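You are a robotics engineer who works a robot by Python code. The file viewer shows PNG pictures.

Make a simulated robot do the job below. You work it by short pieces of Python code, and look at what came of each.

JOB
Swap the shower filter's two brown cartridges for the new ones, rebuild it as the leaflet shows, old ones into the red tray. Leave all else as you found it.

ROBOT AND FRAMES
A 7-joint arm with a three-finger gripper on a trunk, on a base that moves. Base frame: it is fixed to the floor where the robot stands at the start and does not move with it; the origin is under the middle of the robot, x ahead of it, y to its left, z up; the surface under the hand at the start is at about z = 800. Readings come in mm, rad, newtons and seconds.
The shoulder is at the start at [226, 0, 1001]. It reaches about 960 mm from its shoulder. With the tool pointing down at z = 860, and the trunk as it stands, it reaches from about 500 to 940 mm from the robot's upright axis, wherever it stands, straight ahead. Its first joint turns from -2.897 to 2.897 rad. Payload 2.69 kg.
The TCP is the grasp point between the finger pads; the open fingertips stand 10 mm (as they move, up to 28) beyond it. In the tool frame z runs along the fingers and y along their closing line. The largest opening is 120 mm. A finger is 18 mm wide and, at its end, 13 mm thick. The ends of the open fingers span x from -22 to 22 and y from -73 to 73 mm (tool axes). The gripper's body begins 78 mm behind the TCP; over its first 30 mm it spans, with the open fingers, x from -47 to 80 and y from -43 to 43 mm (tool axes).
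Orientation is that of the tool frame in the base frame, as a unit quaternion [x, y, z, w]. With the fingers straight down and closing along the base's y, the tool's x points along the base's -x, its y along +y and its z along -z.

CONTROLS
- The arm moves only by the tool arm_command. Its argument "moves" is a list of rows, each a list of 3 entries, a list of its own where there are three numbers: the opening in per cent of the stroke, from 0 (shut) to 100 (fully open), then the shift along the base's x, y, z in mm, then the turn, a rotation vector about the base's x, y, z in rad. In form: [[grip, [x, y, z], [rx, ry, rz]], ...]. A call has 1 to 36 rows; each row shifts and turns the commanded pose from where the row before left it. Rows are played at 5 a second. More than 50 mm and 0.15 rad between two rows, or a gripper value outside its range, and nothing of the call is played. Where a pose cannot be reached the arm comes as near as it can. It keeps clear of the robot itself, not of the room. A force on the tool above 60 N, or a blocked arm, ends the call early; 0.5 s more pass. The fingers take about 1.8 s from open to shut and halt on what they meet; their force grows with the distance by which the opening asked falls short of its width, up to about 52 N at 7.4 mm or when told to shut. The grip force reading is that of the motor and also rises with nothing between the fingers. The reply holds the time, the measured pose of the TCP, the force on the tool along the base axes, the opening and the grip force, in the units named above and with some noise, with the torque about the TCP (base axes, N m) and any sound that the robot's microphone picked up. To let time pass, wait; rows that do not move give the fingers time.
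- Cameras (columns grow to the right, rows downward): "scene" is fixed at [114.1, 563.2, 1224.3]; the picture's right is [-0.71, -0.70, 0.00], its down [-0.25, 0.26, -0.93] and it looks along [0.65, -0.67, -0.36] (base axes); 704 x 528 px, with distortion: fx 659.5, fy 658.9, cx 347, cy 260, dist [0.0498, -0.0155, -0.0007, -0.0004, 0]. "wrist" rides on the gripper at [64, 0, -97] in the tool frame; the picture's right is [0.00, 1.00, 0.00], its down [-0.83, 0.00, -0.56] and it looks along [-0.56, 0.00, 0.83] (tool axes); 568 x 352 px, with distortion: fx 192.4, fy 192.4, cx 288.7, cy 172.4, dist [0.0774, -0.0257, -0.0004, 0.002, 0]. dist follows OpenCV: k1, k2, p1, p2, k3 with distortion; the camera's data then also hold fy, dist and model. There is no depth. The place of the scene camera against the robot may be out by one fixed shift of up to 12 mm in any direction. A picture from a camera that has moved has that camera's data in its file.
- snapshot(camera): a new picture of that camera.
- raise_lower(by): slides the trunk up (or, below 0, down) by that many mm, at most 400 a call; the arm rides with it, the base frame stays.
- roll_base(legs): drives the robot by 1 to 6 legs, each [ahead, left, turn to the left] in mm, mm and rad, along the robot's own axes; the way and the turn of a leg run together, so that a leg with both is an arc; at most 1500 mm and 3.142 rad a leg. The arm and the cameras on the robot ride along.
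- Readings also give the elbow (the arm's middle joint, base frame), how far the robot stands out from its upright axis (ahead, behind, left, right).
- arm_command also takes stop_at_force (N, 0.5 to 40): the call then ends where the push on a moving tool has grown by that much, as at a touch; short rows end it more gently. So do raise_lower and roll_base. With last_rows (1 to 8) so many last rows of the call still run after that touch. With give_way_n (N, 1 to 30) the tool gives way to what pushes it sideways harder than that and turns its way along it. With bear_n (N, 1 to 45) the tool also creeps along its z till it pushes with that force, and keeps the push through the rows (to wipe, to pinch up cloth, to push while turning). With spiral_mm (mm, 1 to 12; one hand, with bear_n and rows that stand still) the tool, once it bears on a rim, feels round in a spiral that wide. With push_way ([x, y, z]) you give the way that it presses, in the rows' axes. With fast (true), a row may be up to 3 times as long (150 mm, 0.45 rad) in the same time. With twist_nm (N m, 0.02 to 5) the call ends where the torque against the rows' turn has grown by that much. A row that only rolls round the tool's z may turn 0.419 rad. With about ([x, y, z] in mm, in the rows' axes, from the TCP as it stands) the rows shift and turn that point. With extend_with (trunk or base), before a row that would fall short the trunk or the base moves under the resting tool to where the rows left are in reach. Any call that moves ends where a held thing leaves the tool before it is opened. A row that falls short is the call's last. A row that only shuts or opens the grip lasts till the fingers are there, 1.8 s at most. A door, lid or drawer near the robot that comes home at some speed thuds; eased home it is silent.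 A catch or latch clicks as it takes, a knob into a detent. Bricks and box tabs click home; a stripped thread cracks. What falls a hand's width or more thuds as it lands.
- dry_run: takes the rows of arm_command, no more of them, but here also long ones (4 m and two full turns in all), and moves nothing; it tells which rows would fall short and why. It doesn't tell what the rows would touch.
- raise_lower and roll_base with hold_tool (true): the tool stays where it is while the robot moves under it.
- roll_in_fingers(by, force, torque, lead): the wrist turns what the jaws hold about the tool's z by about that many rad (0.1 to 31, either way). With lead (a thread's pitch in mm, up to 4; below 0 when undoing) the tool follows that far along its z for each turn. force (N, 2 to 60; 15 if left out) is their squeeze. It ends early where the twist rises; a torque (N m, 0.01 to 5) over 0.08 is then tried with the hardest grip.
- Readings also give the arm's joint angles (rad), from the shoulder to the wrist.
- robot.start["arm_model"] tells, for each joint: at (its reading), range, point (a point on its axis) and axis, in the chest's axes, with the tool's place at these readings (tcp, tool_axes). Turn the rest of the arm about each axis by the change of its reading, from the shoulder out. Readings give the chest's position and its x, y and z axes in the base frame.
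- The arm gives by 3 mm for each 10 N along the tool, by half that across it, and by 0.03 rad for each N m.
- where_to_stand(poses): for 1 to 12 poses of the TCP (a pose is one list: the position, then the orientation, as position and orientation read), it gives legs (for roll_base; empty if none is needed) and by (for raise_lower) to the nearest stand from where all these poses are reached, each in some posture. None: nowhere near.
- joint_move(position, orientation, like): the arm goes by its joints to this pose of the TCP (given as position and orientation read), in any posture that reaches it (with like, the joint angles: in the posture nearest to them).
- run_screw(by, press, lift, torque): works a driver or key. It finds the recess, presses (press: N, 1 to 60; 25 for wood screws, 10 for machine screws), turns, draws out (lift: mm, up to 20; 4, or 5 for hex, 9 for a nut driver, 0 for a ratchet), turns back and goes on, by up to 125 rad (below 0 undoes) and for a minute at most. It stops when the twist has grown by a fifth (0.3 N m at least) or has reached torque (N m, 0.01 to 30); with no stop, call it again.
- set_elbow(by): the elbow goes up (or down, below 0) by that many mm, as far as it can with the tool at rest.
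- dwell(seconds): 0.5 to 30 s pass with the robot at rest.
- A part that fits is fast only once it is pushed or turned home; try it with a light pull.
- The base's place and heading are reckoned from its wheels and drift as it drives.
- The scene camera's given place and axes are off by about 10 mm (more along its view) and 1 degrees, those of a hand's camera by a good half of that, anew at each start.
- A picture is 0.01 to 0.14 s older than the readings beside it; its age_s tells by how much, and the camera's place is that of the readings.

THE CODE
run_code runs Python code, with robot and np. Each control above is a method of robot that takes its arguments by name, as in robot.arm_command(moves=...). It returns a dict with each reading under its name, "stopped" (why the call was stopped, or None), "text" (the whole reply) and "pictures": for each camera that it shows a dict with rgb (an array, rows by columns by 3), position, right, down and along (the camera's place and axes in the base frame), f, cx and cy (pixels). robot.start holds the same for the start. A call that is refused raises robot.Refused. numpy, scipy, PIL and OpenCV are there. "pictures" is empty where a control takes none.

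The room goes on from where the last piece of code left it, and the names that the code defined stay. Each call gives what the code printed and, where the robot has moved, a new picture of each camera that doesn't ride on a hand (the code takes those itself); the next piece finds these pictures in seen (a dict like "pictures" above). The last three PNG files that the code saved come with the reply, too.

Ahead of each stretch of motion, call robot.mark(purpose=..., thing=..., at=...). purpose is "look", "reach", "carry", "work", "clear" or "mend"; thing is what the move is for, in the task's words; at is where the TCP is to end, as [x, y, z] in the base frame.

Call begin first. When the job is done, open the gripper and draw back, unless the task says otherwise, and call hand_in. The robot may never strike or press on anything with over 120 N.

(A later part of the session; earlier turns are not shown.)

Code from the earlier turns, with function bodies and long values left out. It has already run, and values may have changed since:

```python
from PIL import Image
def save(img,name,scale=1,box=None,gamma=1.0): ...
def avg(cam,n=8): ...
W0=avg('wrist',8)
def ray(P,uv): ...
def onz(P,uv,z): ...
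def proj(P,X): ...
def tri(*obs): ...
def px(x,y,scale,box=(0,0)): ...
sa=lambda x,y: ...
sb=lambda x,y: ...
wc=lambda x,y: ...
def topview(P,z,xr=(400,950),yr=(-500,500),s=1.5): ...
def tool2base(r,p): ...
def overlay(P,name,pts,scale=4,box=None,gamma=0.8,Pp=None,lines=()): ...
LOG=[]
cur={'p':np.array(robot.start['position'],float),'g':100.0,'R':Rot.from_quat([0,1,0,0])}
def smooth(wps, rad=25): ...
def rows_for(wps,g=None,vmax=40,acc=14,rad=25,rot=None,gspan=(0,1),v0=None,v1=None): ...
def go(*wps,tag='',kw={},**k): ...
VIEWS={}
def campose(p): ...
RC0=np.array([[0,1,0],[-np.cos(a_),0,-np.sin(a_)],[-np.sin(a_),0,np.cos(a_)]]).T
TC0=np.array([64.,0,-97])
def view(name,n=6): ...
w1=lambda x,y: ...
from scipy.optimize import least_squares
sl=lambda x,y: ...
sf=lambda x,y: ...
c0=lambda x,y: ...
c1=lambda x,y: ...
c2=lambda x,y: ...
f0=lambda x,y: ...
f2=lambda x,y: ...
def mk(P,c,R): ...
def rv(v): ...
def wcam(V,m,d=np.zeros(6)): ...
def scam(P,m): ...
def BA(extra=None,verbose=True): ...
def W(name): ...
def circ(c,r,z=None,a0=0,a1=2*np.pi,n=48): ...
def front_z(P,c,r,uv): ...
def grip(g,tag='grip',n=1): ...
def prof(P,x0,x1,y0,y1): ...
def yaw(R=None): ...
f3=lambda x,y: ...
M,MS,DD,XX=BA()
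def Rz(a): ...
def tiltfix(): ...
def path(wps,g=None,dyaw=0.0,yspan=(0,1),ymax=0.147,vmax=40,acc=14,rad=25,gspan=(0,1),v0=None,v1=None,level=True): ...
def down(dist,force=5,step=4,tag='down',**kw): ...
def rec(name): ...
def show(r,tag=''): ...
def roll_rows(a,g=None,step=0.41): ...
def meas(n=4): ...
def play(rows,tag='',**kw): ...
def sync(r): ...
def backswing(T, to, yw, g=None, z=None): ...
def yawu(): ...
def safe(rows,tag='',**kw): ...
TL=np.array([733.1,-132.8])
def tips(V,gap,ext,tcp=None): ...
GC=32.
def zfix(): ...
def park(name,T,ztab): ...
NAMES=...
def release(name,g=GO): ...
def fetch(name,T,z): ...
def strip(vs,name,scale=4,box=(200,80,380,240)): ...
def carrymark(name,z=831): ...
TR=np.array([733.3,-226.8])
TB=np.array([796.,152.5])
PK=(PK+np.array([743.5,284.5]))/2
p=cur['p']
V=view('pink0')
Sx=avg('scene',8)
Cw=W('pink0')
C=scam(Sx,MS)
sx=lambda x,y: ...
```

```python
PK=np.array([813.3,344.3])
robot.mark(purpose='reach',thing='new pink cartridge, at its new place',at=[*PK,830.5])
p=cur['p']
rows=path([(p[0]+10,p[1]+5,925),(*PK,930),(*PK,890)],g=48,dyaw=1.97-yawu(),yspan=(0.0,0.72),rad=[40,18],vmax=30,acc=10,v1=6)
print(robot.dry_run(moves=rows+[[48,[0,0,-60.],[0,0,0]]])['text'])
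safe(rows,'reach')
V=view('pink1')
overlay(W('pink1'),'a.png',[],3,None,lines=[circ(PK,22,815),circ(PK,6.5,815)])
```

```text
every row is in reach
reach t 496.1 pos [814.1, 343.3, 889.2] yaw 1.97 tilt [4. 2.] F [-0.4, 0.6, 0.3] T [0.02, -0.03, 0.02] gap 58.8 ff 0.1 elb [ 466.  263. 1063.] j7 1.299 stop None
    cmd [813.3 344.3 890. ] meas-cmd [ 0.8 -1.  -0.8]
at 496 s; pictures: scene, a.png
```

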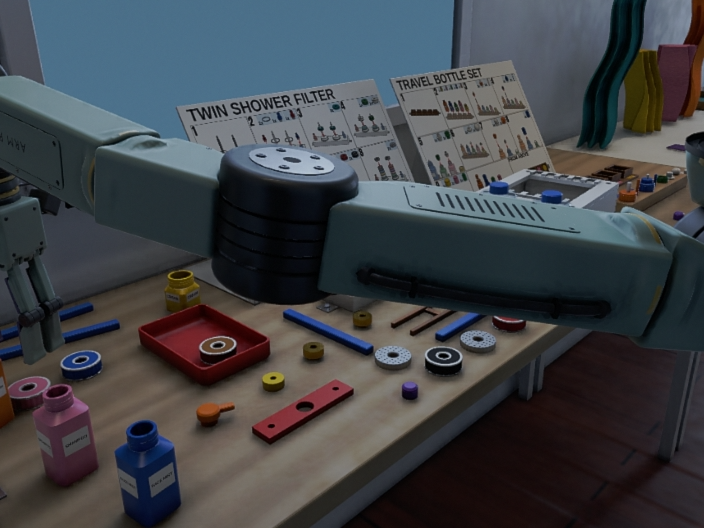

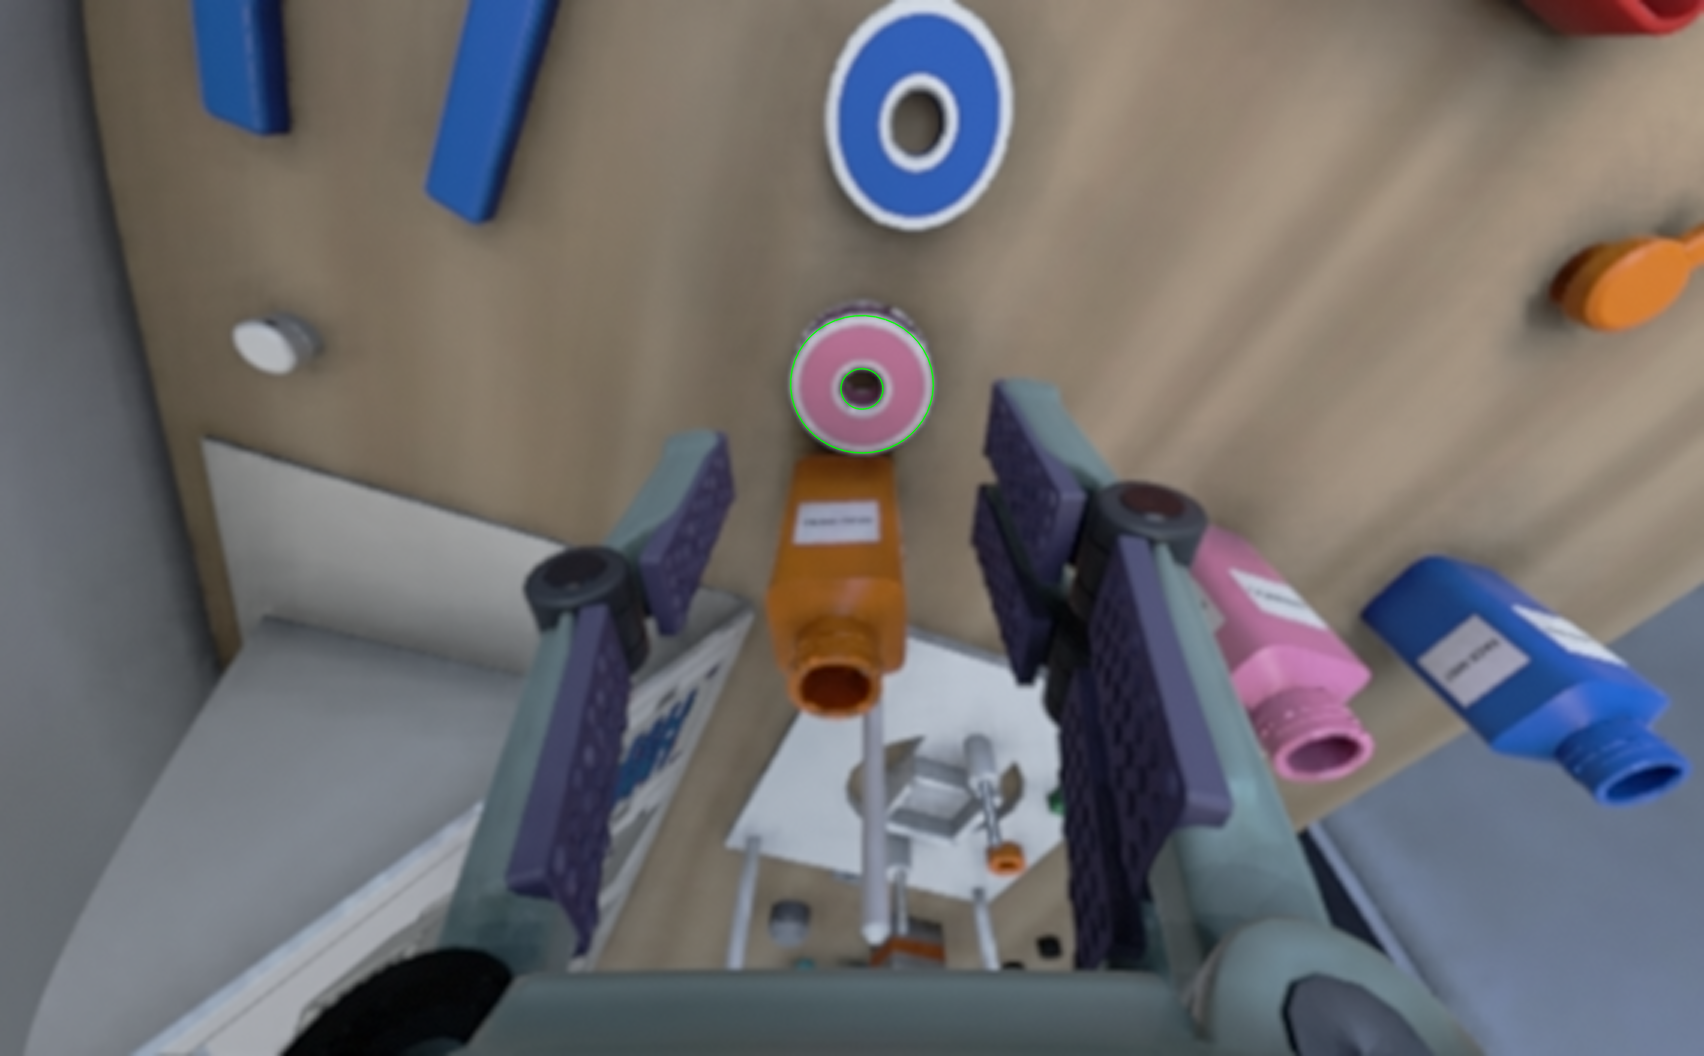

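```python
w3=lambda x,y:px(x,y,3); Cw=W('pink1')
foot=onz(Cw,w3(848,455),799.5); print('foot',foot,onz(Cw,w3(802,455),799.5),onz(Cw,w3(893,455),799.5))
tops=[onz(Cw,w3(835,686),z) for z in (875,885,895,905)]; print(tops)
cen=foot[:2]+17*np.array([-0.39,0.92]); print(cen)
zs=np.linspace(860,930,71); dd=[np.linalg.norm(onz(Cw,w3(835,686),z)[:2]-cen) for z in zs]; ztop=zs[np.argmin(dd)]; print('top',ztop,min(dd))
BL=onz(Cw,w3(918,122),815)[:2]; print('blue',BL)
assert ztop<898
r=play(rows_for([(*PK,831)],g=46,vmax=22,acc=9,v1=5),'lower')
a=view('pink2'); r=grip(GC); b=view('pink3'); strip([a,b],'a.png',4)
```

```text
foot [805.4 374.9 799.5] [820.6 381.6 799.5] [790.4 368.3 799.5]
[array([793.5, 407.5, 875. ]), array([797.7, 396.2, 885. ]), array([801.8, 384.8, 895. ]), array([805.9, 373.5, 905. ])]
[798.7 390.5]
top 890.0 1.0112297490543047
blue [827.5 278.3]
lower t 497.8 pos [814.0, 344.3, 829.1] yaw 1.97 tilt [4. 2.] F [-0.2, 0.1, -0.2] T [-0.01, -0.05, -0.01] gap 55.1 ff 0.1 elb [ 460.  276. 1035.] j7 1.267 stop None
    cmd [813.3 344.3 831. ] meas-cmd [ 0.7  0.  -1.9]
grip t 498.9 pos [814.0, 344.3, 829.2] yaw 1.97 tilt [4. 2.] F [-0.3, 0.6, -0.6] T [0.05, 0.0, -0.01] gap 43.0 ff 24.2 elb [ 460.  276. 1035.] j7 1.267 stop None
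    ['mean force: [-0.22, -0.18, 0.05]']
    cmd [813.3 344.3 831. ] meas-cmd [ 0.7  0.  -1.8]
at 499 s; pictures: scene, a.png
```

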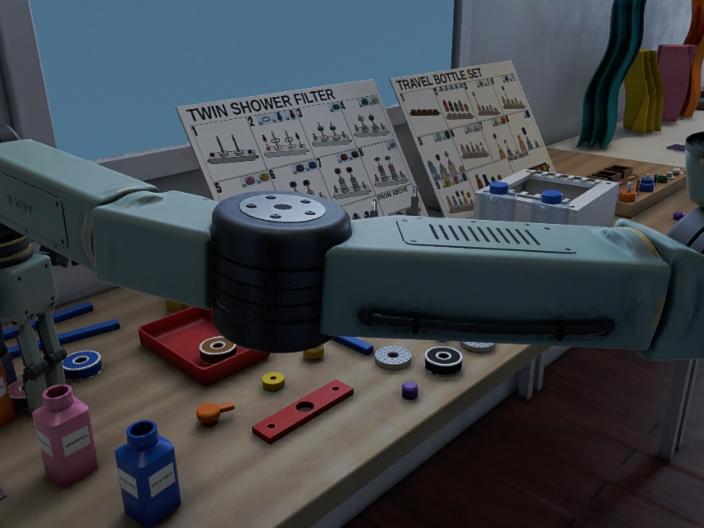

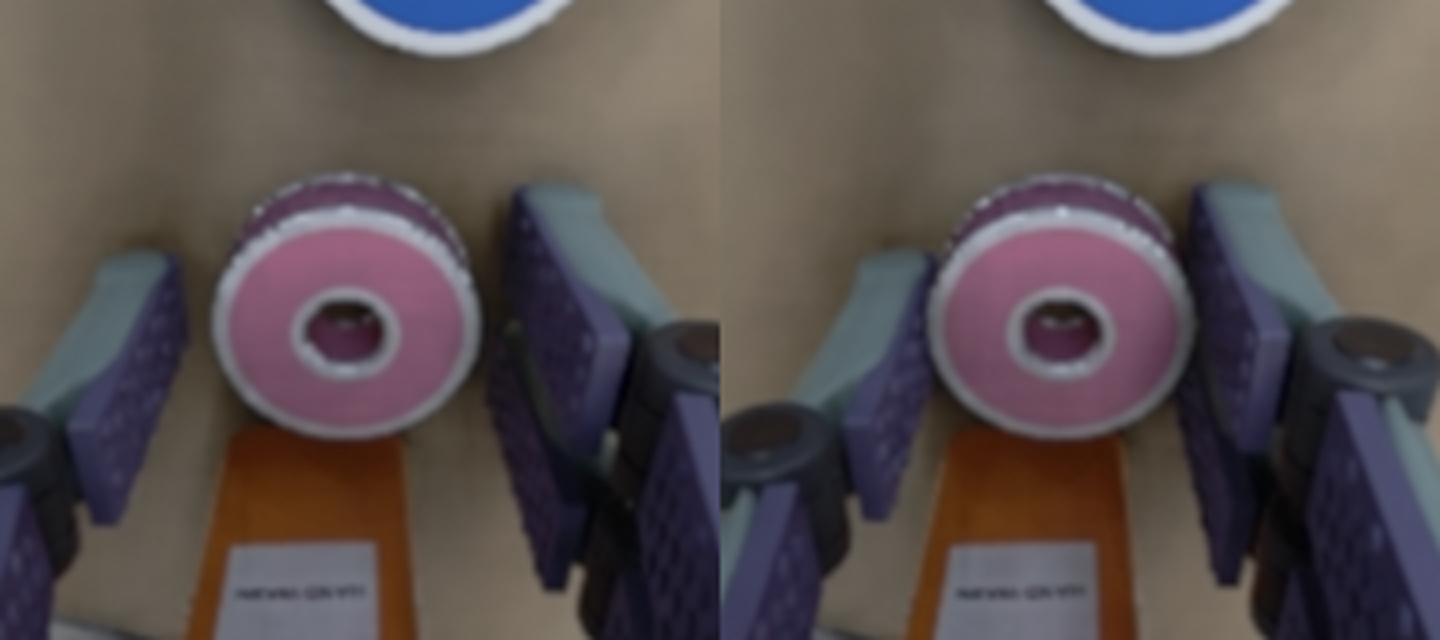

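```python
from scipy.ndimage import map_coordinates
def tcam(V): return mk(V,TC0+M[:3],rv(M[3:])@RC0)
def fitcirc(C,c0,edges,free=(0,1,2),span=1.6,it=4,chan=None,freer=False):
    # edges: list of (radius, sign, dz, angle range); sign +1: brighter outward
    img=np.asarray(C['rgb'],float); g=img.min(2) if chan is None else chan(img)
    c=np.array(c0,float); rs=[e[0] for e in edges]
    for k in range(it):
        pts=[]
        for j,e in enumerate(edges):
            r=rs[j]; a0,a1=e[3] if len(e)>3 else (0,2*np.pi)
            for t in np.linspace(a0,a1,48,endpoint=False):
                rr=np.linspace(r-span,r+span,33); u=proj(C,np.c_[c[0]+rr*np.cos(t),c[1]+rr*np.sin(t),np.full(33,c[2]+e[2])])
                v=map_coordinates(g,[u[:,1],u[:,0]],order=3,mode='nearest'); d=np.gradient(v)*e[1]; i=np.argmax(d)
                if 0<i<32 and d[i]>0.25: pts.append((j,u[i],d[i]))
        rays=[ray(C,u) for j,u,w in pts]; O=np.array([o for o,d in rays]); Dd=np.array([d for o,d in rays]); J=np.array([j for j,u,w in pts]); dz=np.array([edges[j][2] for j in J])
        def res(x):
            cc=c.copy(); cc[list(free)]=x[:len(free)]; R=np.array(x[len(free):] if freer else rs)
            P=O+Dd*((cc[2]+dz-O[:,2])/Dd[:,2])[:,None]; return np.linalg.norm(P[:,:2]-cc[:2],axis=1)-R[J]
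        s=least_squares(res,np.r_[c[list(free)],rs if freer else []],loss='soft_l1',f_scale=0.2); c[list(free)]=s.x[:len(free)]
        if freer: rs=list(s.x[len(free):])
    return c,np.round(rs,2),len(pts),round(float(np.median(np.abs(s.fun))),2)
np.set_printoptions(precision=2)
for k in ['black_p','red_p','purple_p','tray1','pink3']:
    print(k,fitcirc(tcam(VIEWS[k]),[0,0,15.3],[(19.5,1,0),(9,-1,0)],free=(0,1),freer=True))
```

```text
black_p (array([-0.02,  0.52, 15.3 ]), array([19.21,  9.29]), 96, 0.01)
red_p (array([-0.8 ,  0.45, 15.3 ]), array([19.32,  9.28]), 96, 0.09)
purple_p (array([-0.46,  0.53, 15.3 ]), array([19.2 ,  9.32]), 96, 0.0)
tray1 (array([-0.74,  0.48, 15.3 ]), array([19.1 ,  9.35]), 96, 0.05)
pink3 (array([ 0.25,  0.05, 15.3 ]), array([19.54,  9.13]), 96, 0.1)
at 499 s; pictures: none, as the robot has not moved
```

```python
ED=[(19.2,1,0),(9.3,-1,0)]
for k in ['black_p','red_p','purple_p','tray1','pink3']:
    print(k,fitcirc(tcam(VIEWS[k]),[0,0,15.3],ED))
# the seat ring's outer edge, near side, gives the tower's axis
def ring(V,T,z=826.5,r=28.7):
    C=wcam(V,M); a=np.arctan2(*(C['position'][:2]-T)[::-1])
    return fitcirc(C,[*T,z],[(r,1,0,(a-1.7,a+1.7))],free=(0,1),span=2.5,freer=True)
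for k,T in [('gl0',TL),('black_0',TL),('greyR_0',TR),('red_0',TR),('purple_0',TR),('brownR_0',TR),('v13',TR),('v14',TR),('v19',TL)]:
    V=VIEWS[k]; print(k,V['tcp'],ring(V,T))
for k,z in [('black_0',15.7),('red_0',15.7),('purple_0',15.7),('brownR_0',15.7)]:
    print(k,fitcirc(tcam(VIEWS[k]),[0,0,z],[(19.2,1,0,(-2.5,2.5))]))
```

```text
black_p (array([ 0.01,  0.52, 15.24]), array([19.2,  9.3]), 96, 0.02)
red_p (array([-0.49,  0.46, 14.83]), array([19.2,  9.3]), 96, 0.1)
purple_p (array([-0.43,  0.53, 15.26]), array([19.2,  9.3]), 96, 0.0)
tray1 (array([-0.94,  0.48, 15.6 ]), array([19.2,  9.3]), 96, 0.1)
pink3 (array([ 1.11,  0.05, 13.85]), array([19.2,  9.3]), 96, 0.2)
gl0 [ 733.66 -132.63  942.5 ] (array([ 732.91, -133.01,  826.5 ]), array([29.7]), 48, 0.01)
black_0 [ 732.44 -132.47  930.91] (array([ 732.16, -132.97,  826.5 ]), array([29.71]), 48, 0.01)
greyR_0 [ 732.42 -227.43  945.62] (array([ 731.51, -226.44,  826.5 ]), array([29.83]), 48, 0.03)
red_0 [ 734.39 -226.33  930.5 ] (array([ 733.83, -226.13,  826.5 ]), array([29.68]), 48, 0.02)
purple_0 [ 733.43 -226.35  913.82] (array([ 732.38, -227.27,  826.5 ]), array([29.79]), 48, 0.01)
brownR_0 [ 733.65 -226.    898.7 ] (array([ 732.59, -226.  ,  826.5 ]), array([29.75]), 48, 0.08)
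v13 [ 732.91 -226.13  975.28] (array([ 732.94, -227.5 ,  826.5 ]), array([29.94]), 48, 0.13)
v14 [ 733.02 -226.39  955.66] (array([ 732.71, -227.28,  826.5 ]), array([29.68]), 48, 0.02)
v19 [ 733.01 -133.66  955.92] (array([ 733.73, -134.  ,  826.5 ]), array([29.73]), 48, 0.1)
black_0 (array([ 0.12,  0.8 , 16.25]), array([19.2]), 48, 0.0)
red_0 (array([-0.12,  0.77, 16.22]), array([19.2]), 48, 0.01)
purple_0 (array([-0.71,  1.56, 15.31]), array([19.2]), 48, 0.01)
brownR_0 (array([-1.05,  0.72, 16.38]), array([19.2]), 48, 0.01)
at 499 s; pictures: none, as the robot has not moved
```

```python
cur['p'][2]-=0.7
T=TR-np.array([1.1,0.4])
robot.mark(purpose='carry',thing='new pink cartridge, onto the right rod',at=[*T,898])
safe(path([(*PK,950),(745,40,1005),(*T,1005),(*T,976)],dyaw=np.pi-yawu(),yspan=(0.15,0.8),rad=[30,80,22],vmax=44,acc=12,v0=8,v1=5),'carry')
V=view('pink4'); print(V['tcp'],fitcirc(tcam(V),[0,0,15.3],ED),ring(V,TR))
strip([V],'a.png',5,(190,50,390,240))
```

```text
carry t 503.2 pos [732.6, -226.7, 975.2] yaw -3.14 tilt [2. 2.] F [-0.1, 0.8, 0.2] T [0.03, -0.01, 0.01] gap 43.0 ff 24.0 elb [ 548.   77. 1149.] j7 -1.122 stop None
    cmd [ 732.2 -227.2  976. ] meas-cmd [ 0.4  0.5 -0.8]
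[ 732.53 -227.23  976.18] (array([ 1.27,  0.06, 13.68]), array([19.2,  9.3]), 96, 0.19) (array([ 732.88, -227.08,  826.5 ]), array([29.58]), 48, 0.15)
at 503 s; pictures: scene, a.png
```

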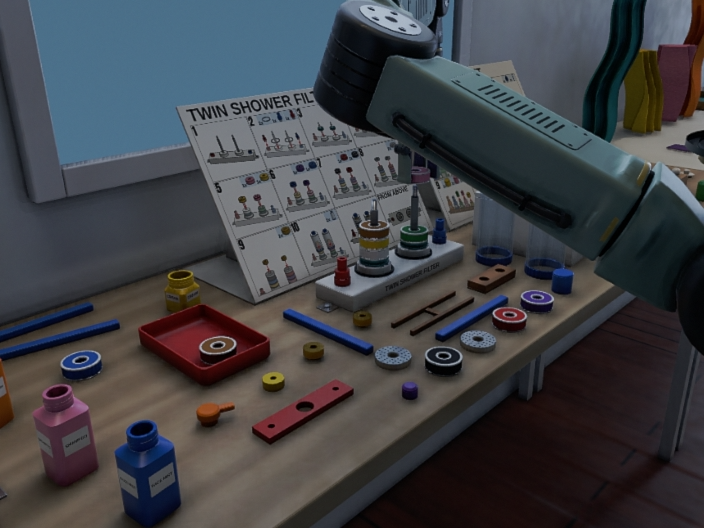

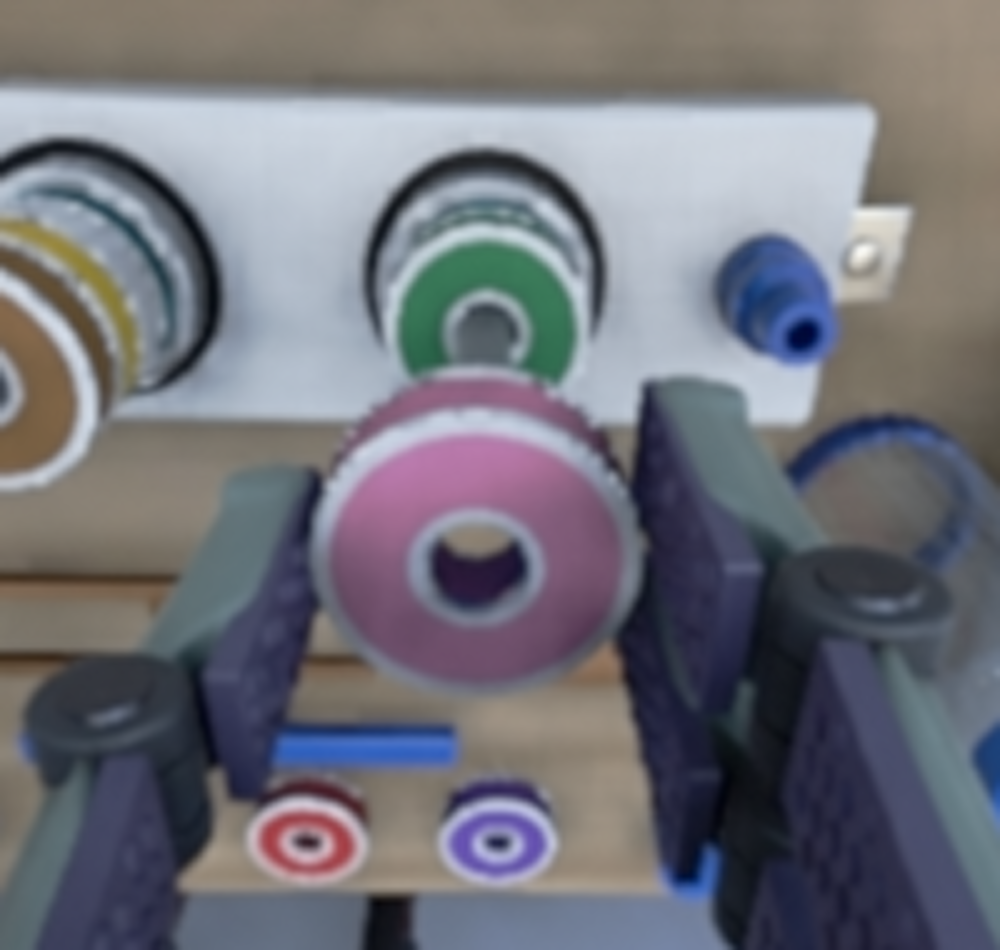

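```python
r=down(83,force=6,step=5); zfix(); print(cur['p'])
V=view('pink5'); strip([V],'a.png',5,(190,70,390,260))
Sx=avg('scene',6); save(Sx,'b.png',10,(355,180,445,270),0.6)
```

```text
down t 507.4 pos [731.9, -228.8, 898.5] yaw -3.14 tilt [2. 2.] F [0.0, -0.4, 0.0] T [-0.01, 0.0, -0.01] gap 43.0 ff 23.9 elb [ 559.   87. 1113.] j7 -1.164 stop stopped in row 17: the force on the tool changed by as much as was asked; the commanded pose now lies on the row's line, as far along as the tool got
    cmd [ 732.2 -227.2  898.5] meas-cmd [-0.3 -1.6  0. ]
[ 732.2 -227.2  897.6]
at 507 s; pictures: scene, a.png, b.png
```

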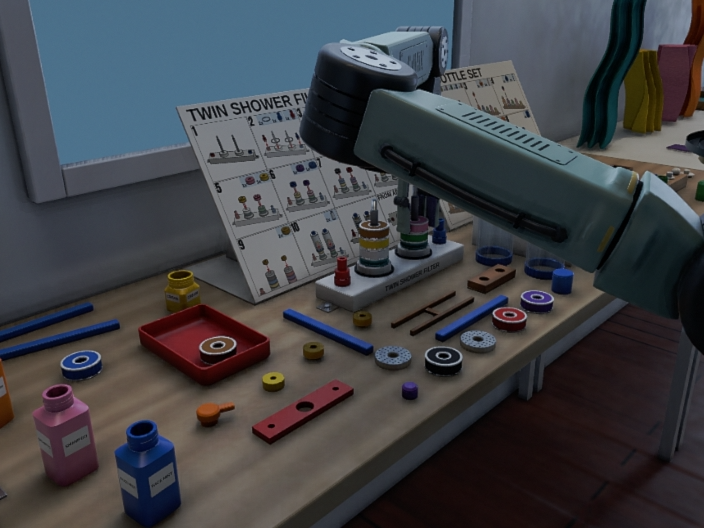

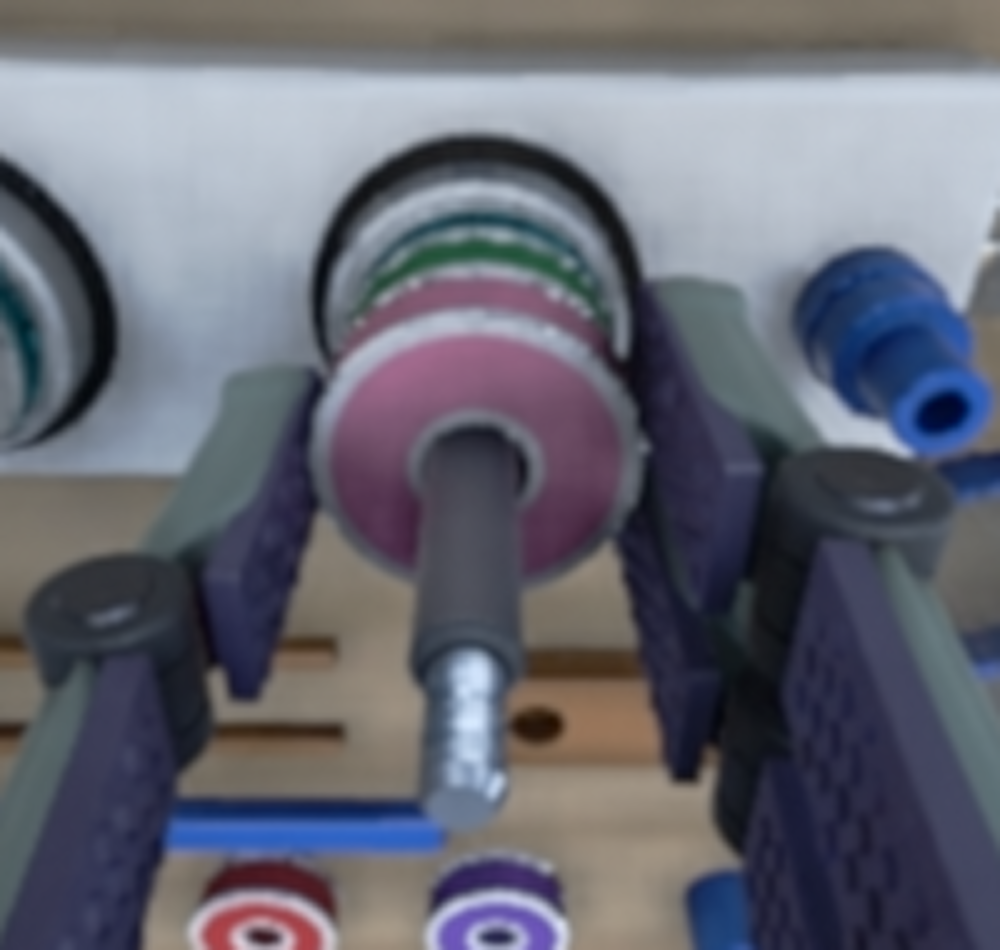

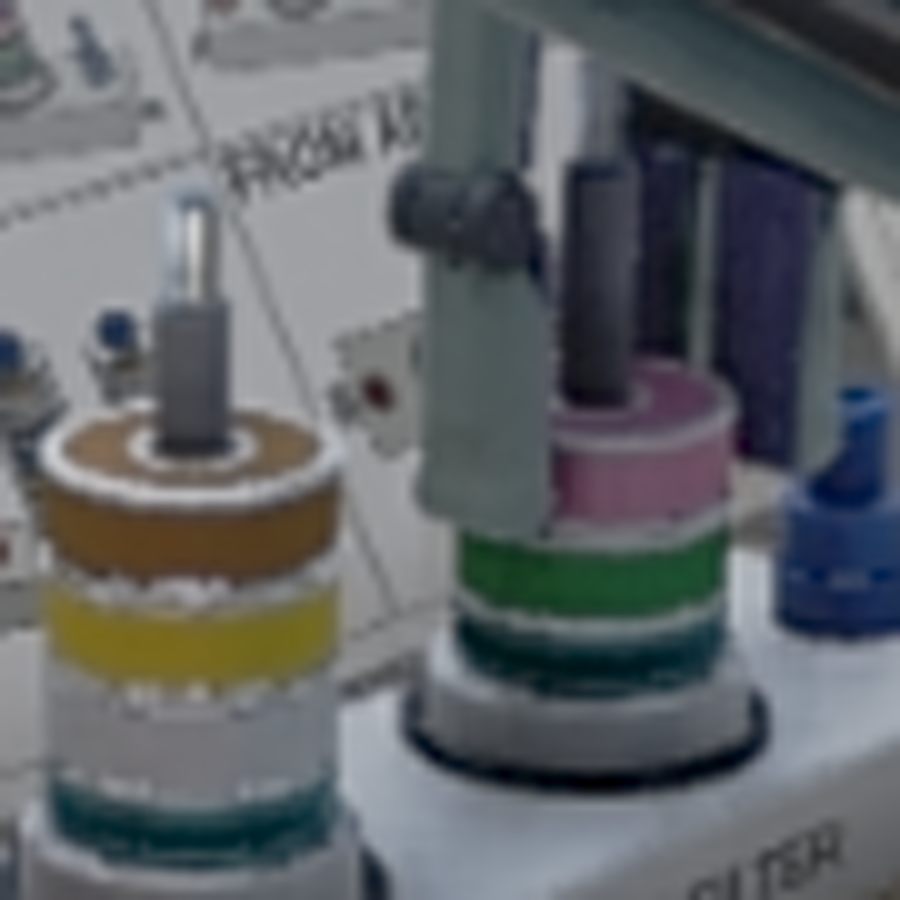

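```python
release('pink')
robot.mark(purpose='reach',thing=NAMES['brownL'],at=[*TL,915])
p=cur['p']
safe(path([(p[0],p[1],995),(*TL,995),(*TL,915)],rad=[22,22],vmax=38,acc=13,v0=10,v1=5),'reach')
a=view('brownL_0',3); r=grip(GC); b=view('brownL_1',3); print(b['tcp'],fitcirc(tcam(a),[0,0,15.7],[(19.2,1,0,(-2.5,2.5))]))
assert 41<r['finger_gap']<46 and abs(b['tcp'][2]-915)<2.2
robot.mark(purpose='carry',thing='left old brown cartridge, into the red tray',at=[*TB,835])
safe(path([(*TL,1002),(*TB,940),(*TB,842)],rad=[20,55],vmax=44,acc=12,v0=9,v1=7),'carry')
r=down(13,force=3,step=3.5); zfix(); rec('brownL')
V=view('tray2'); save(V,'a.png',2.6,None,0.8); strip([a,b],'b.png')
```

```text
open t 508.1 pos [731.9, -228.8, 898.4] yaw -3.14 tilt [2. 2.] F [0.1, -0.1, 0.1] T [0.01, -0.01, 0.01] gap 57.4 ff 0.1 elb [ 559.   87. 1113.] j7 -1.164 stop None
    ['mean force: [0.15, -0.17, 0.01]']
    cmd [ 732.2 -227.2  897.6] meas-cmd [-0.3 -1.6  0.8]
reach t 510.5 pos [732.5, -131.3, 915.6] yaw -3.14 tilt [2. 4.] F [0.4, -1.4, 0.5] T [0.01, 0.02, -0.02] gap 57.4 ff 0.0 elb [ 525.  160. 1122.] j7 -1.054 stop None
    cmd [ 733.1 -132.8  915. ] meas-cmd [-0.6  1.5  0.6]
grip t 511.7 pos [732.4, -131.3, 915.8] yaw -3.14 tilt [2. 4.] F [-0.1, 1.3, -0.3] T [-0.01, -0.03, -0.02] gap 43.0 ff 24.1 elb [ 527.  166. 1123.] j7 -1.054 stop None
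    ['mean force: [0.05, -0.12, 0.27]']
    cmd [ 733.1 -132.8  915. ] meas-cmd [-0.7  1.5  0.8]
[ 734.14 -132.82  914.81] (array([-0.56,  0.24, 16.11]), array([19.2]), 48, 0.01)
carry t 514.8 pos [796.1, 153.1, 841.3] yaw -3.14 tilt [2. 4.] F [-1.0, -0.2, 0.1] T [0.0, -0.01, -0.02] gap 43.0 ff 24.1 elb [ 456.  272. 1060.] j7 -0.442 stop None
    cmd [796.  152.5 842. ] meas-cmd [ 0.1  0.6 -0.7]
down t 516.1 pos [797.2, 152.3, 836.0] yaw -3.14 tilt [2. 4.] F [0.9, -1.4, 0.6] T [0.06, -0.03, 0.03] gap 43.0 ff 24.0 elb [ 456.  274. 1056.] j7 -0.445 stop stopped in row 4: the force on the tool changed by as much as was asked; the commanded pose now lies on the row's line, as far along as the tool got
    cmd [796.  152.5 836. ] meas-cmd [ 1.2 -0.2  0. ]
brownL {'p': array([796.  , 152.5 , 836.29]), 'meas': array([797.2, 152.3, 836. ]), 'yaw': np.float64(3.141592653589793)}
at 516 s; pictures: scene, a.png, b.png
```

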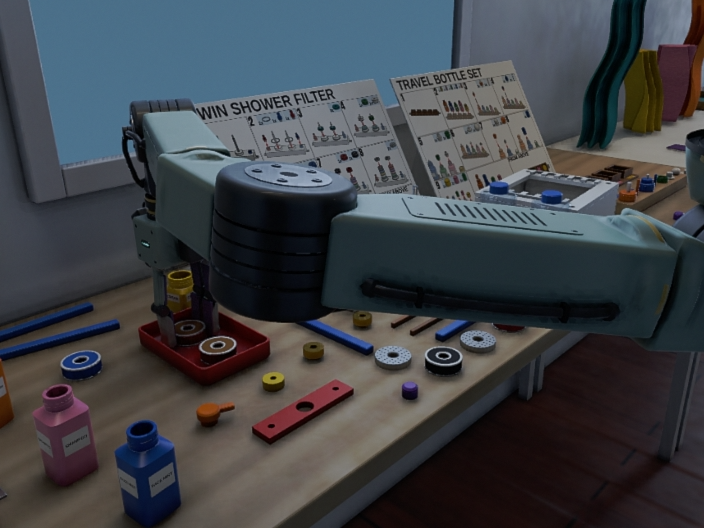

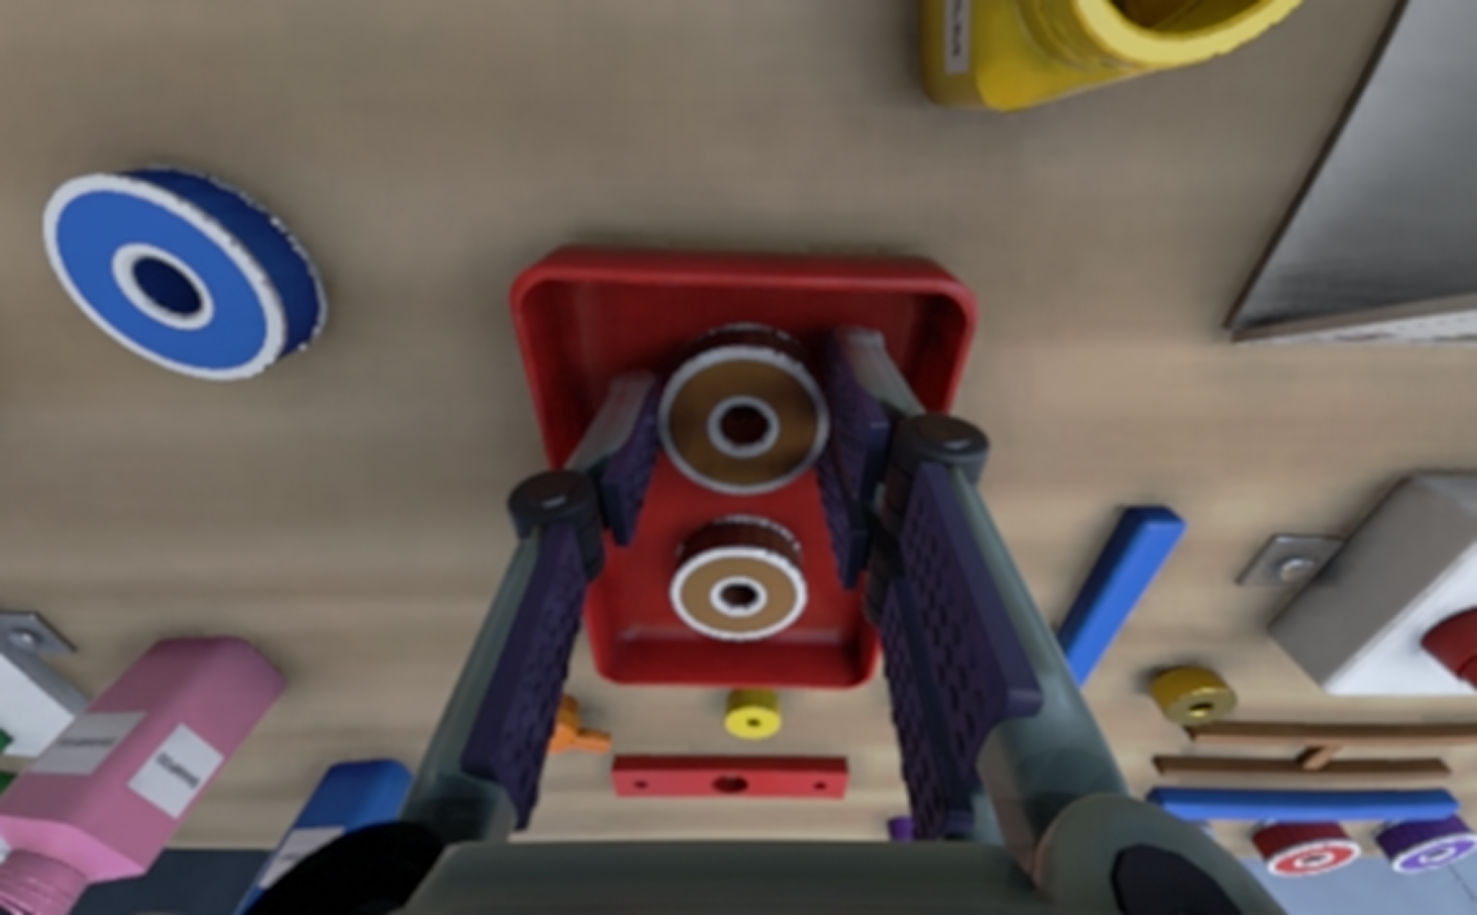

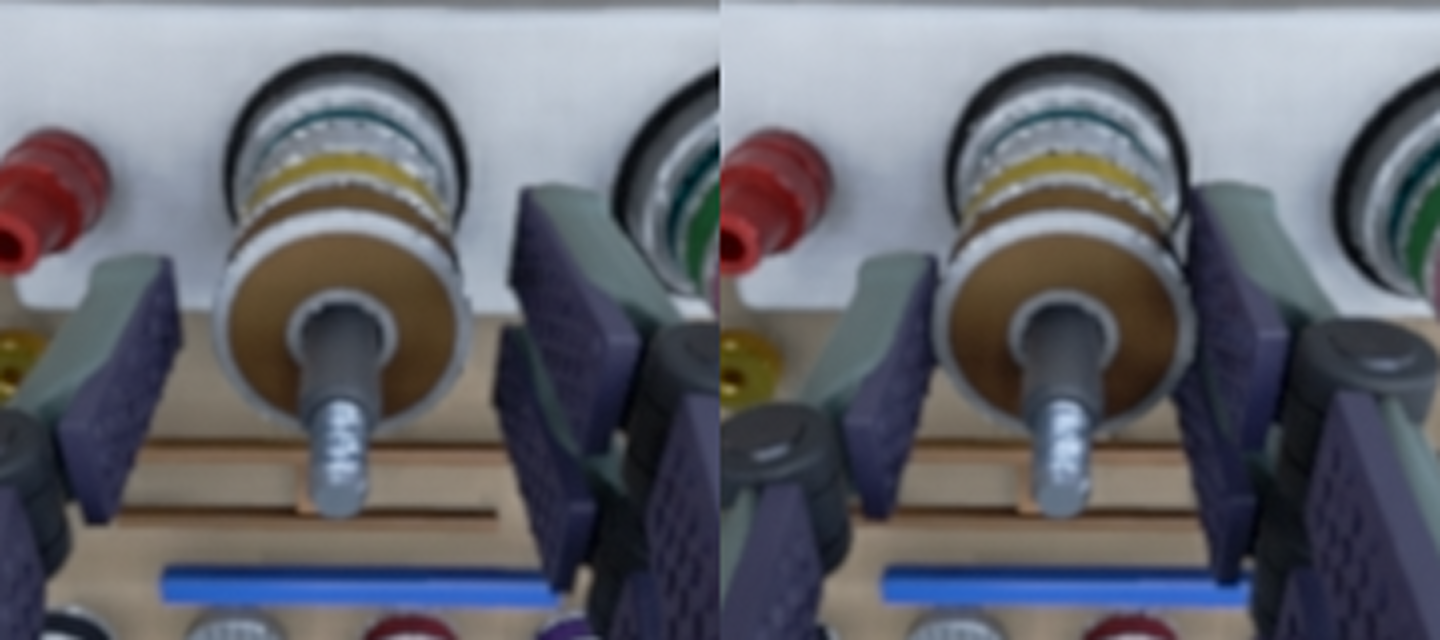

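```python
c=fitcirc(W('tray2'),[827.5,278.3,815],ED,free=(0,1)); print(c)
BL=(c[0][:2]+np.array([827.5,278.3]))/2
release('brownL',43)
robot.mark(purpose='reach',thing=NAMES['blue'],at=[*BL,831])
p=cur['p']
safe(path([(p[0],p[1],892),(*BL,892),(*BL,854)],g=48,gspan=(0.25,0.7),rad=[30,30],vmax=36,acc=12,v1=6),'reach')
V=view('blue0')
def handoff(V,z,edges=ED):
    # part's centre in the tool frame, its top at height z below the TCP
    c=fitcirc(tcam(V),[0,0.5,z],edges,free=(0,1),span=2.2,it=5); return c
print(handoff(V,cur['p'][2]-815.2))
overlay(W('blue0'),'a.png',[],6,(190,60,390,230),lines=[circ(BL,22,815),circ(BL,6.5,815)])
```

```text
(array([824.81, 280.59, 815.  ]), array([19.2,  9.3]), 96, 0.3)
open t 516.7 pos [797.2, 152.3, 836.0] yaw -3.14 tilt [2. 4.] F [-0.4, -0.1, 0.1] T [-0.02, 0.0, -0.01] gap 52.2 ff 0.0 elb [ 456.  274. 1056.] j7 -0.445 stop None
    ['mean force: [0.19, 0.04, -0.22]']
    cmd [796.   152.5  836.29] meas-cmd [ 1.2  -0.2  -0.29]
reach t 518.9 pos [826.0, 280.3, 853.3] yaw -3.14 tilt [2. 4.] F [0.4, 0.6, -0.4] T [-0.01, -0.01, 0.01] gap 56.6 ff 0.0 elb [ 467.  268. 1056.] j7 -0.063 stop None
    cmd [826.15 279.45 854.  ] meas-cmd [-0.15  0.85 -0.7 ]
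(array([ 0.55,  1.33, 38.8 ]), array([19.2,  9.3]), 96, 0.13)
at 519 s; pictures: scene, a.png
```

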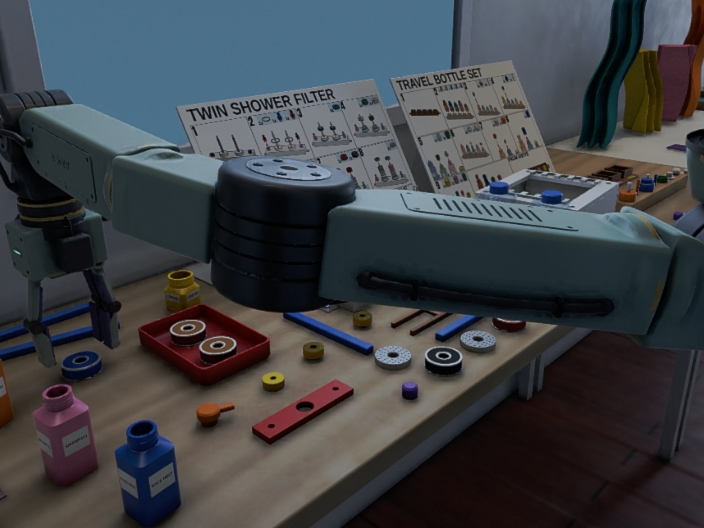

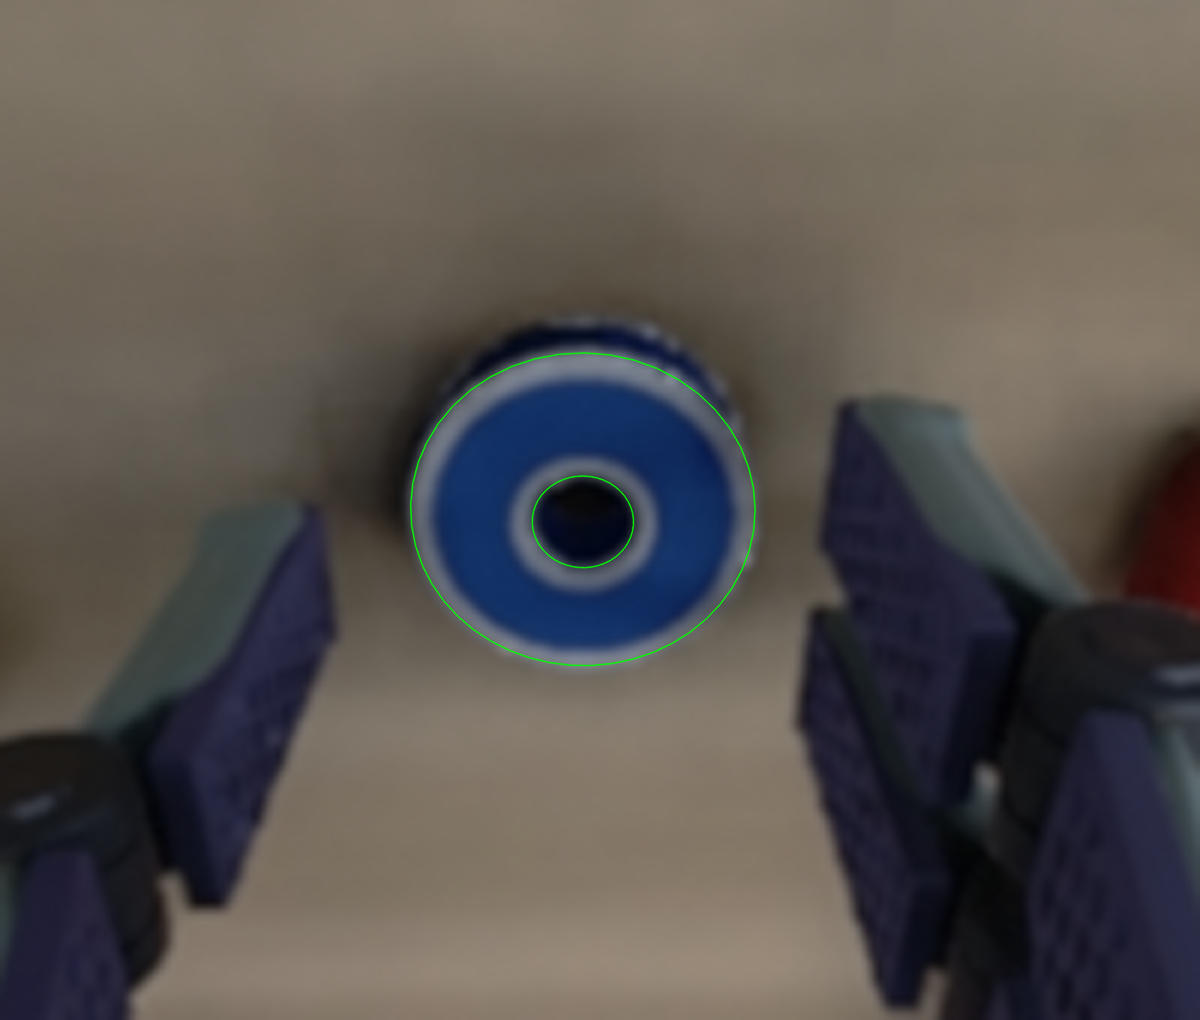

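```python
cur['p'][2]-=0.5
REF=np.array([-0.4,0.5])
go((cur['p'][0]+0.9,cur['p'][1]-0.8,830.8),vmax=12,acc=7,v1=5,tag='lower')
r=grip(GC); b=view('blue1'); c=fitcirc(tcam(b),[0,0,15.3],ED); print(c)
assert 41<r['finger_gap']<46
def aim(T,c):
    o=c[:2]-REF; return np.array(T)-cur['R'].apply([o[0],o[1],0])[:2]
T=aim(TL,c[0]); print(T)
robot.mark(purpose='carry',thing='new blue cartridge, onto the left rod',at=[*T,914])
p=cur['p']
safe(path([(p[0],p[1],930),(750,20,1005),(*T,1005),(*T,976)],rad=[50,70,22],vmax=44,acc=12,v0=8,v1=5),'carry')
V=view('blue2'); print(V['tcp'],fitcirc(tcam(V),[0,0,15.3],ED),ring(V,TL))
strip([b,V],'a.png',4,(190,50,390,240))
```

```text
lower t 520.1 pos [828.5, 279.3, 830.3] yaw -3.14 tilt [2. 4.] F [-0.6, 0.2, -0.6] T [-0.01, -0.04, 0.01] gap 56.6 ff 0.0 elb [ 465.  268. 1045.] j7 -0.07 stop None
    cmd [827.05 278.65 830.8 ] meas-cmd [ 1.45  0.65 -0.5 ]
grip t 521.3 pos [828.5, 279.3, 830.3] yaw -3.14 tilt [2. 4.] F [-0.7, -0.2, -0.3] T [-0.02, 0.01, 0.01] gap 42.7 ff 25.2 elb [ 465.  268. 1045.] j7 -0.07 stop None
    ['mean force: [0.21, 0.16, 0.11]']
    cmd [827.05 278.65 830.8 ] meas-cmd [ 1.45  0.65 -0.5 ]
(array([-0.58,  0.32, 14.21]), array([19.2,  9.3]), 96, 0.09)
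[ 733.28 -132.98]
carry t 524.9 pos [733.9, -134.1, 975.9] yaw -3.14 tilt [4. 0.] F [0.4, 0.7, -0.3] T [-0.02, 0.03, 0.01] gap 42.7 ff 24.4 elb [ 518.  152. 1150.] j7 -1.016 stop None
    cmd [ 733.28 -132.98  976.  ] meas-cmd [ 0.62 -1.12 -0.1 ]
[ 734.59 -131.5   975.75] (array([-0.49,  0.31, 14.15]), array([19.2,  9.3]), 96, 0.1) (array([ 733.2 , -131.66,  826.5 ]), array([29.59]), 48, 0.02)
at 525 s; pictures: scene, a.png
```

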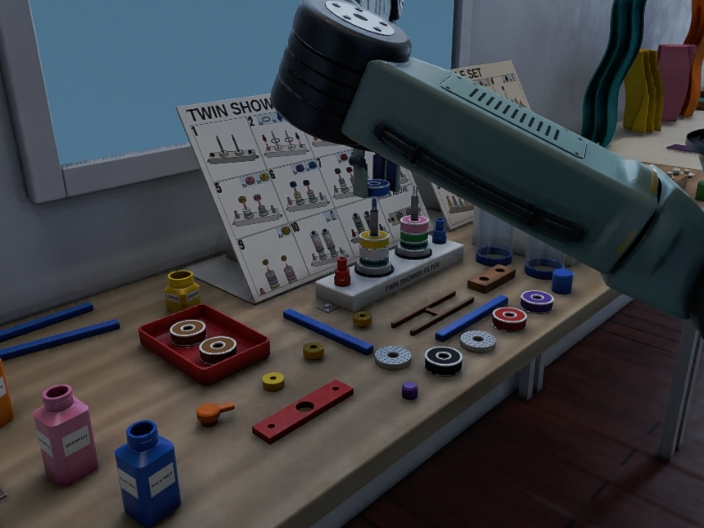

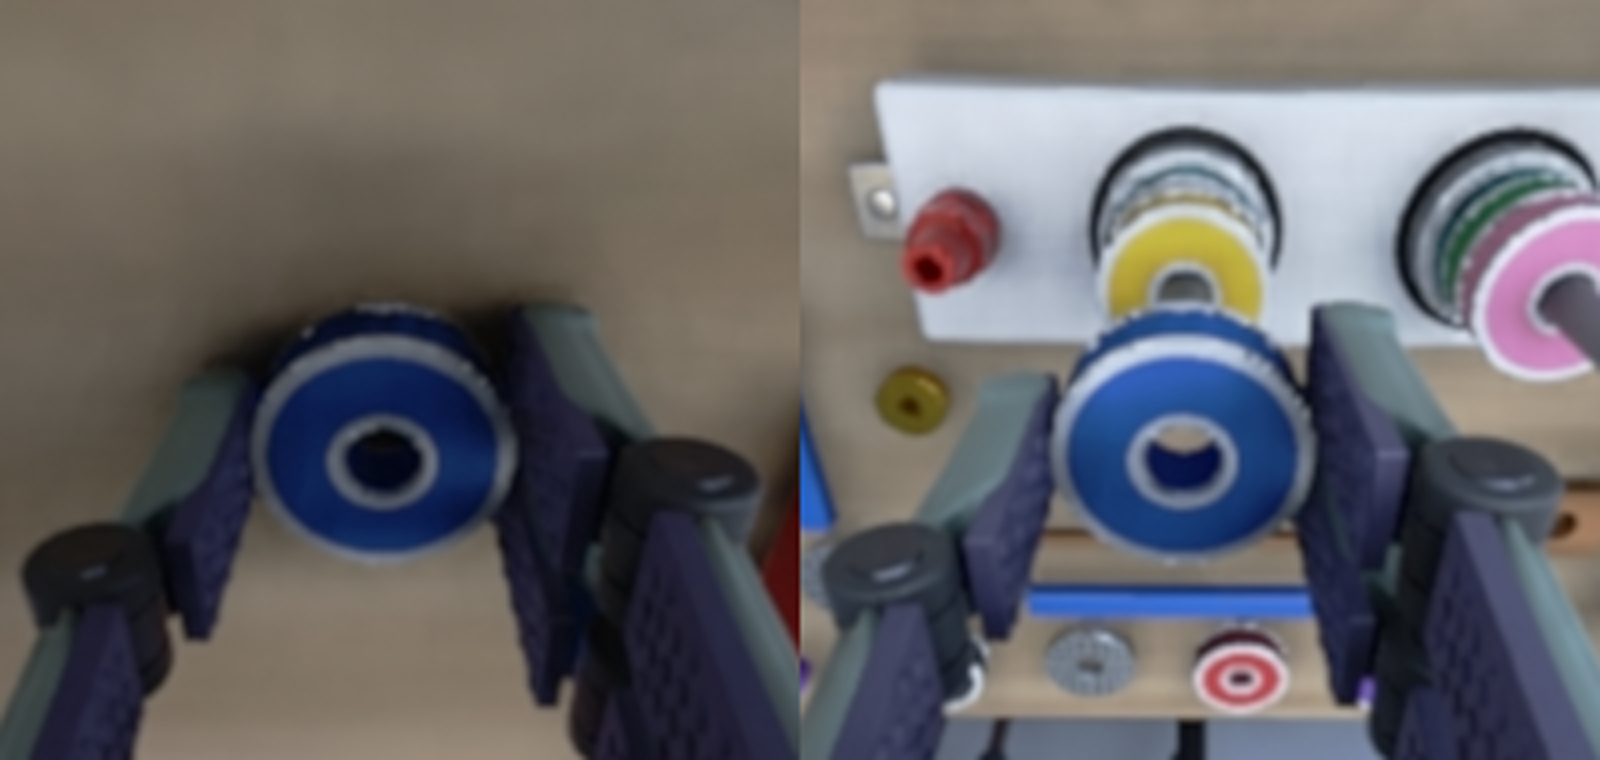

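```python
r=down(67,force=6,step=5); zfix(); print(cur['p'])
V=view('blue3'); strip([V],'a.png',5,(190,70,390,260))
Sx=avg('scene',6); save(Sx,'b.png',10,(345,180,445,280),0.6)
```

```text
down t 528.4 pos [735.0, -131.8, 914.1] yaw -3.14 tilt [4. 2.] F [-0.4, 0.3, 0.9] T [0.06, -0.01, -0.01] gap 42.7 ff 24.7 elb [ 524.  163. 1127.] j7 -1.047 stop stopped in row 14: the force on the tool changed by as much as was asked; the commanded pose now lies on the row's line, as far along as the tool got
    cmd [ 733.28 -132.98  914.1 ] meas-cmd [1.72 1.18 0.  ]
[ 733.28 -132.98  914.4 ]
at 528 s; pictures: scene, a.png, b.png
```

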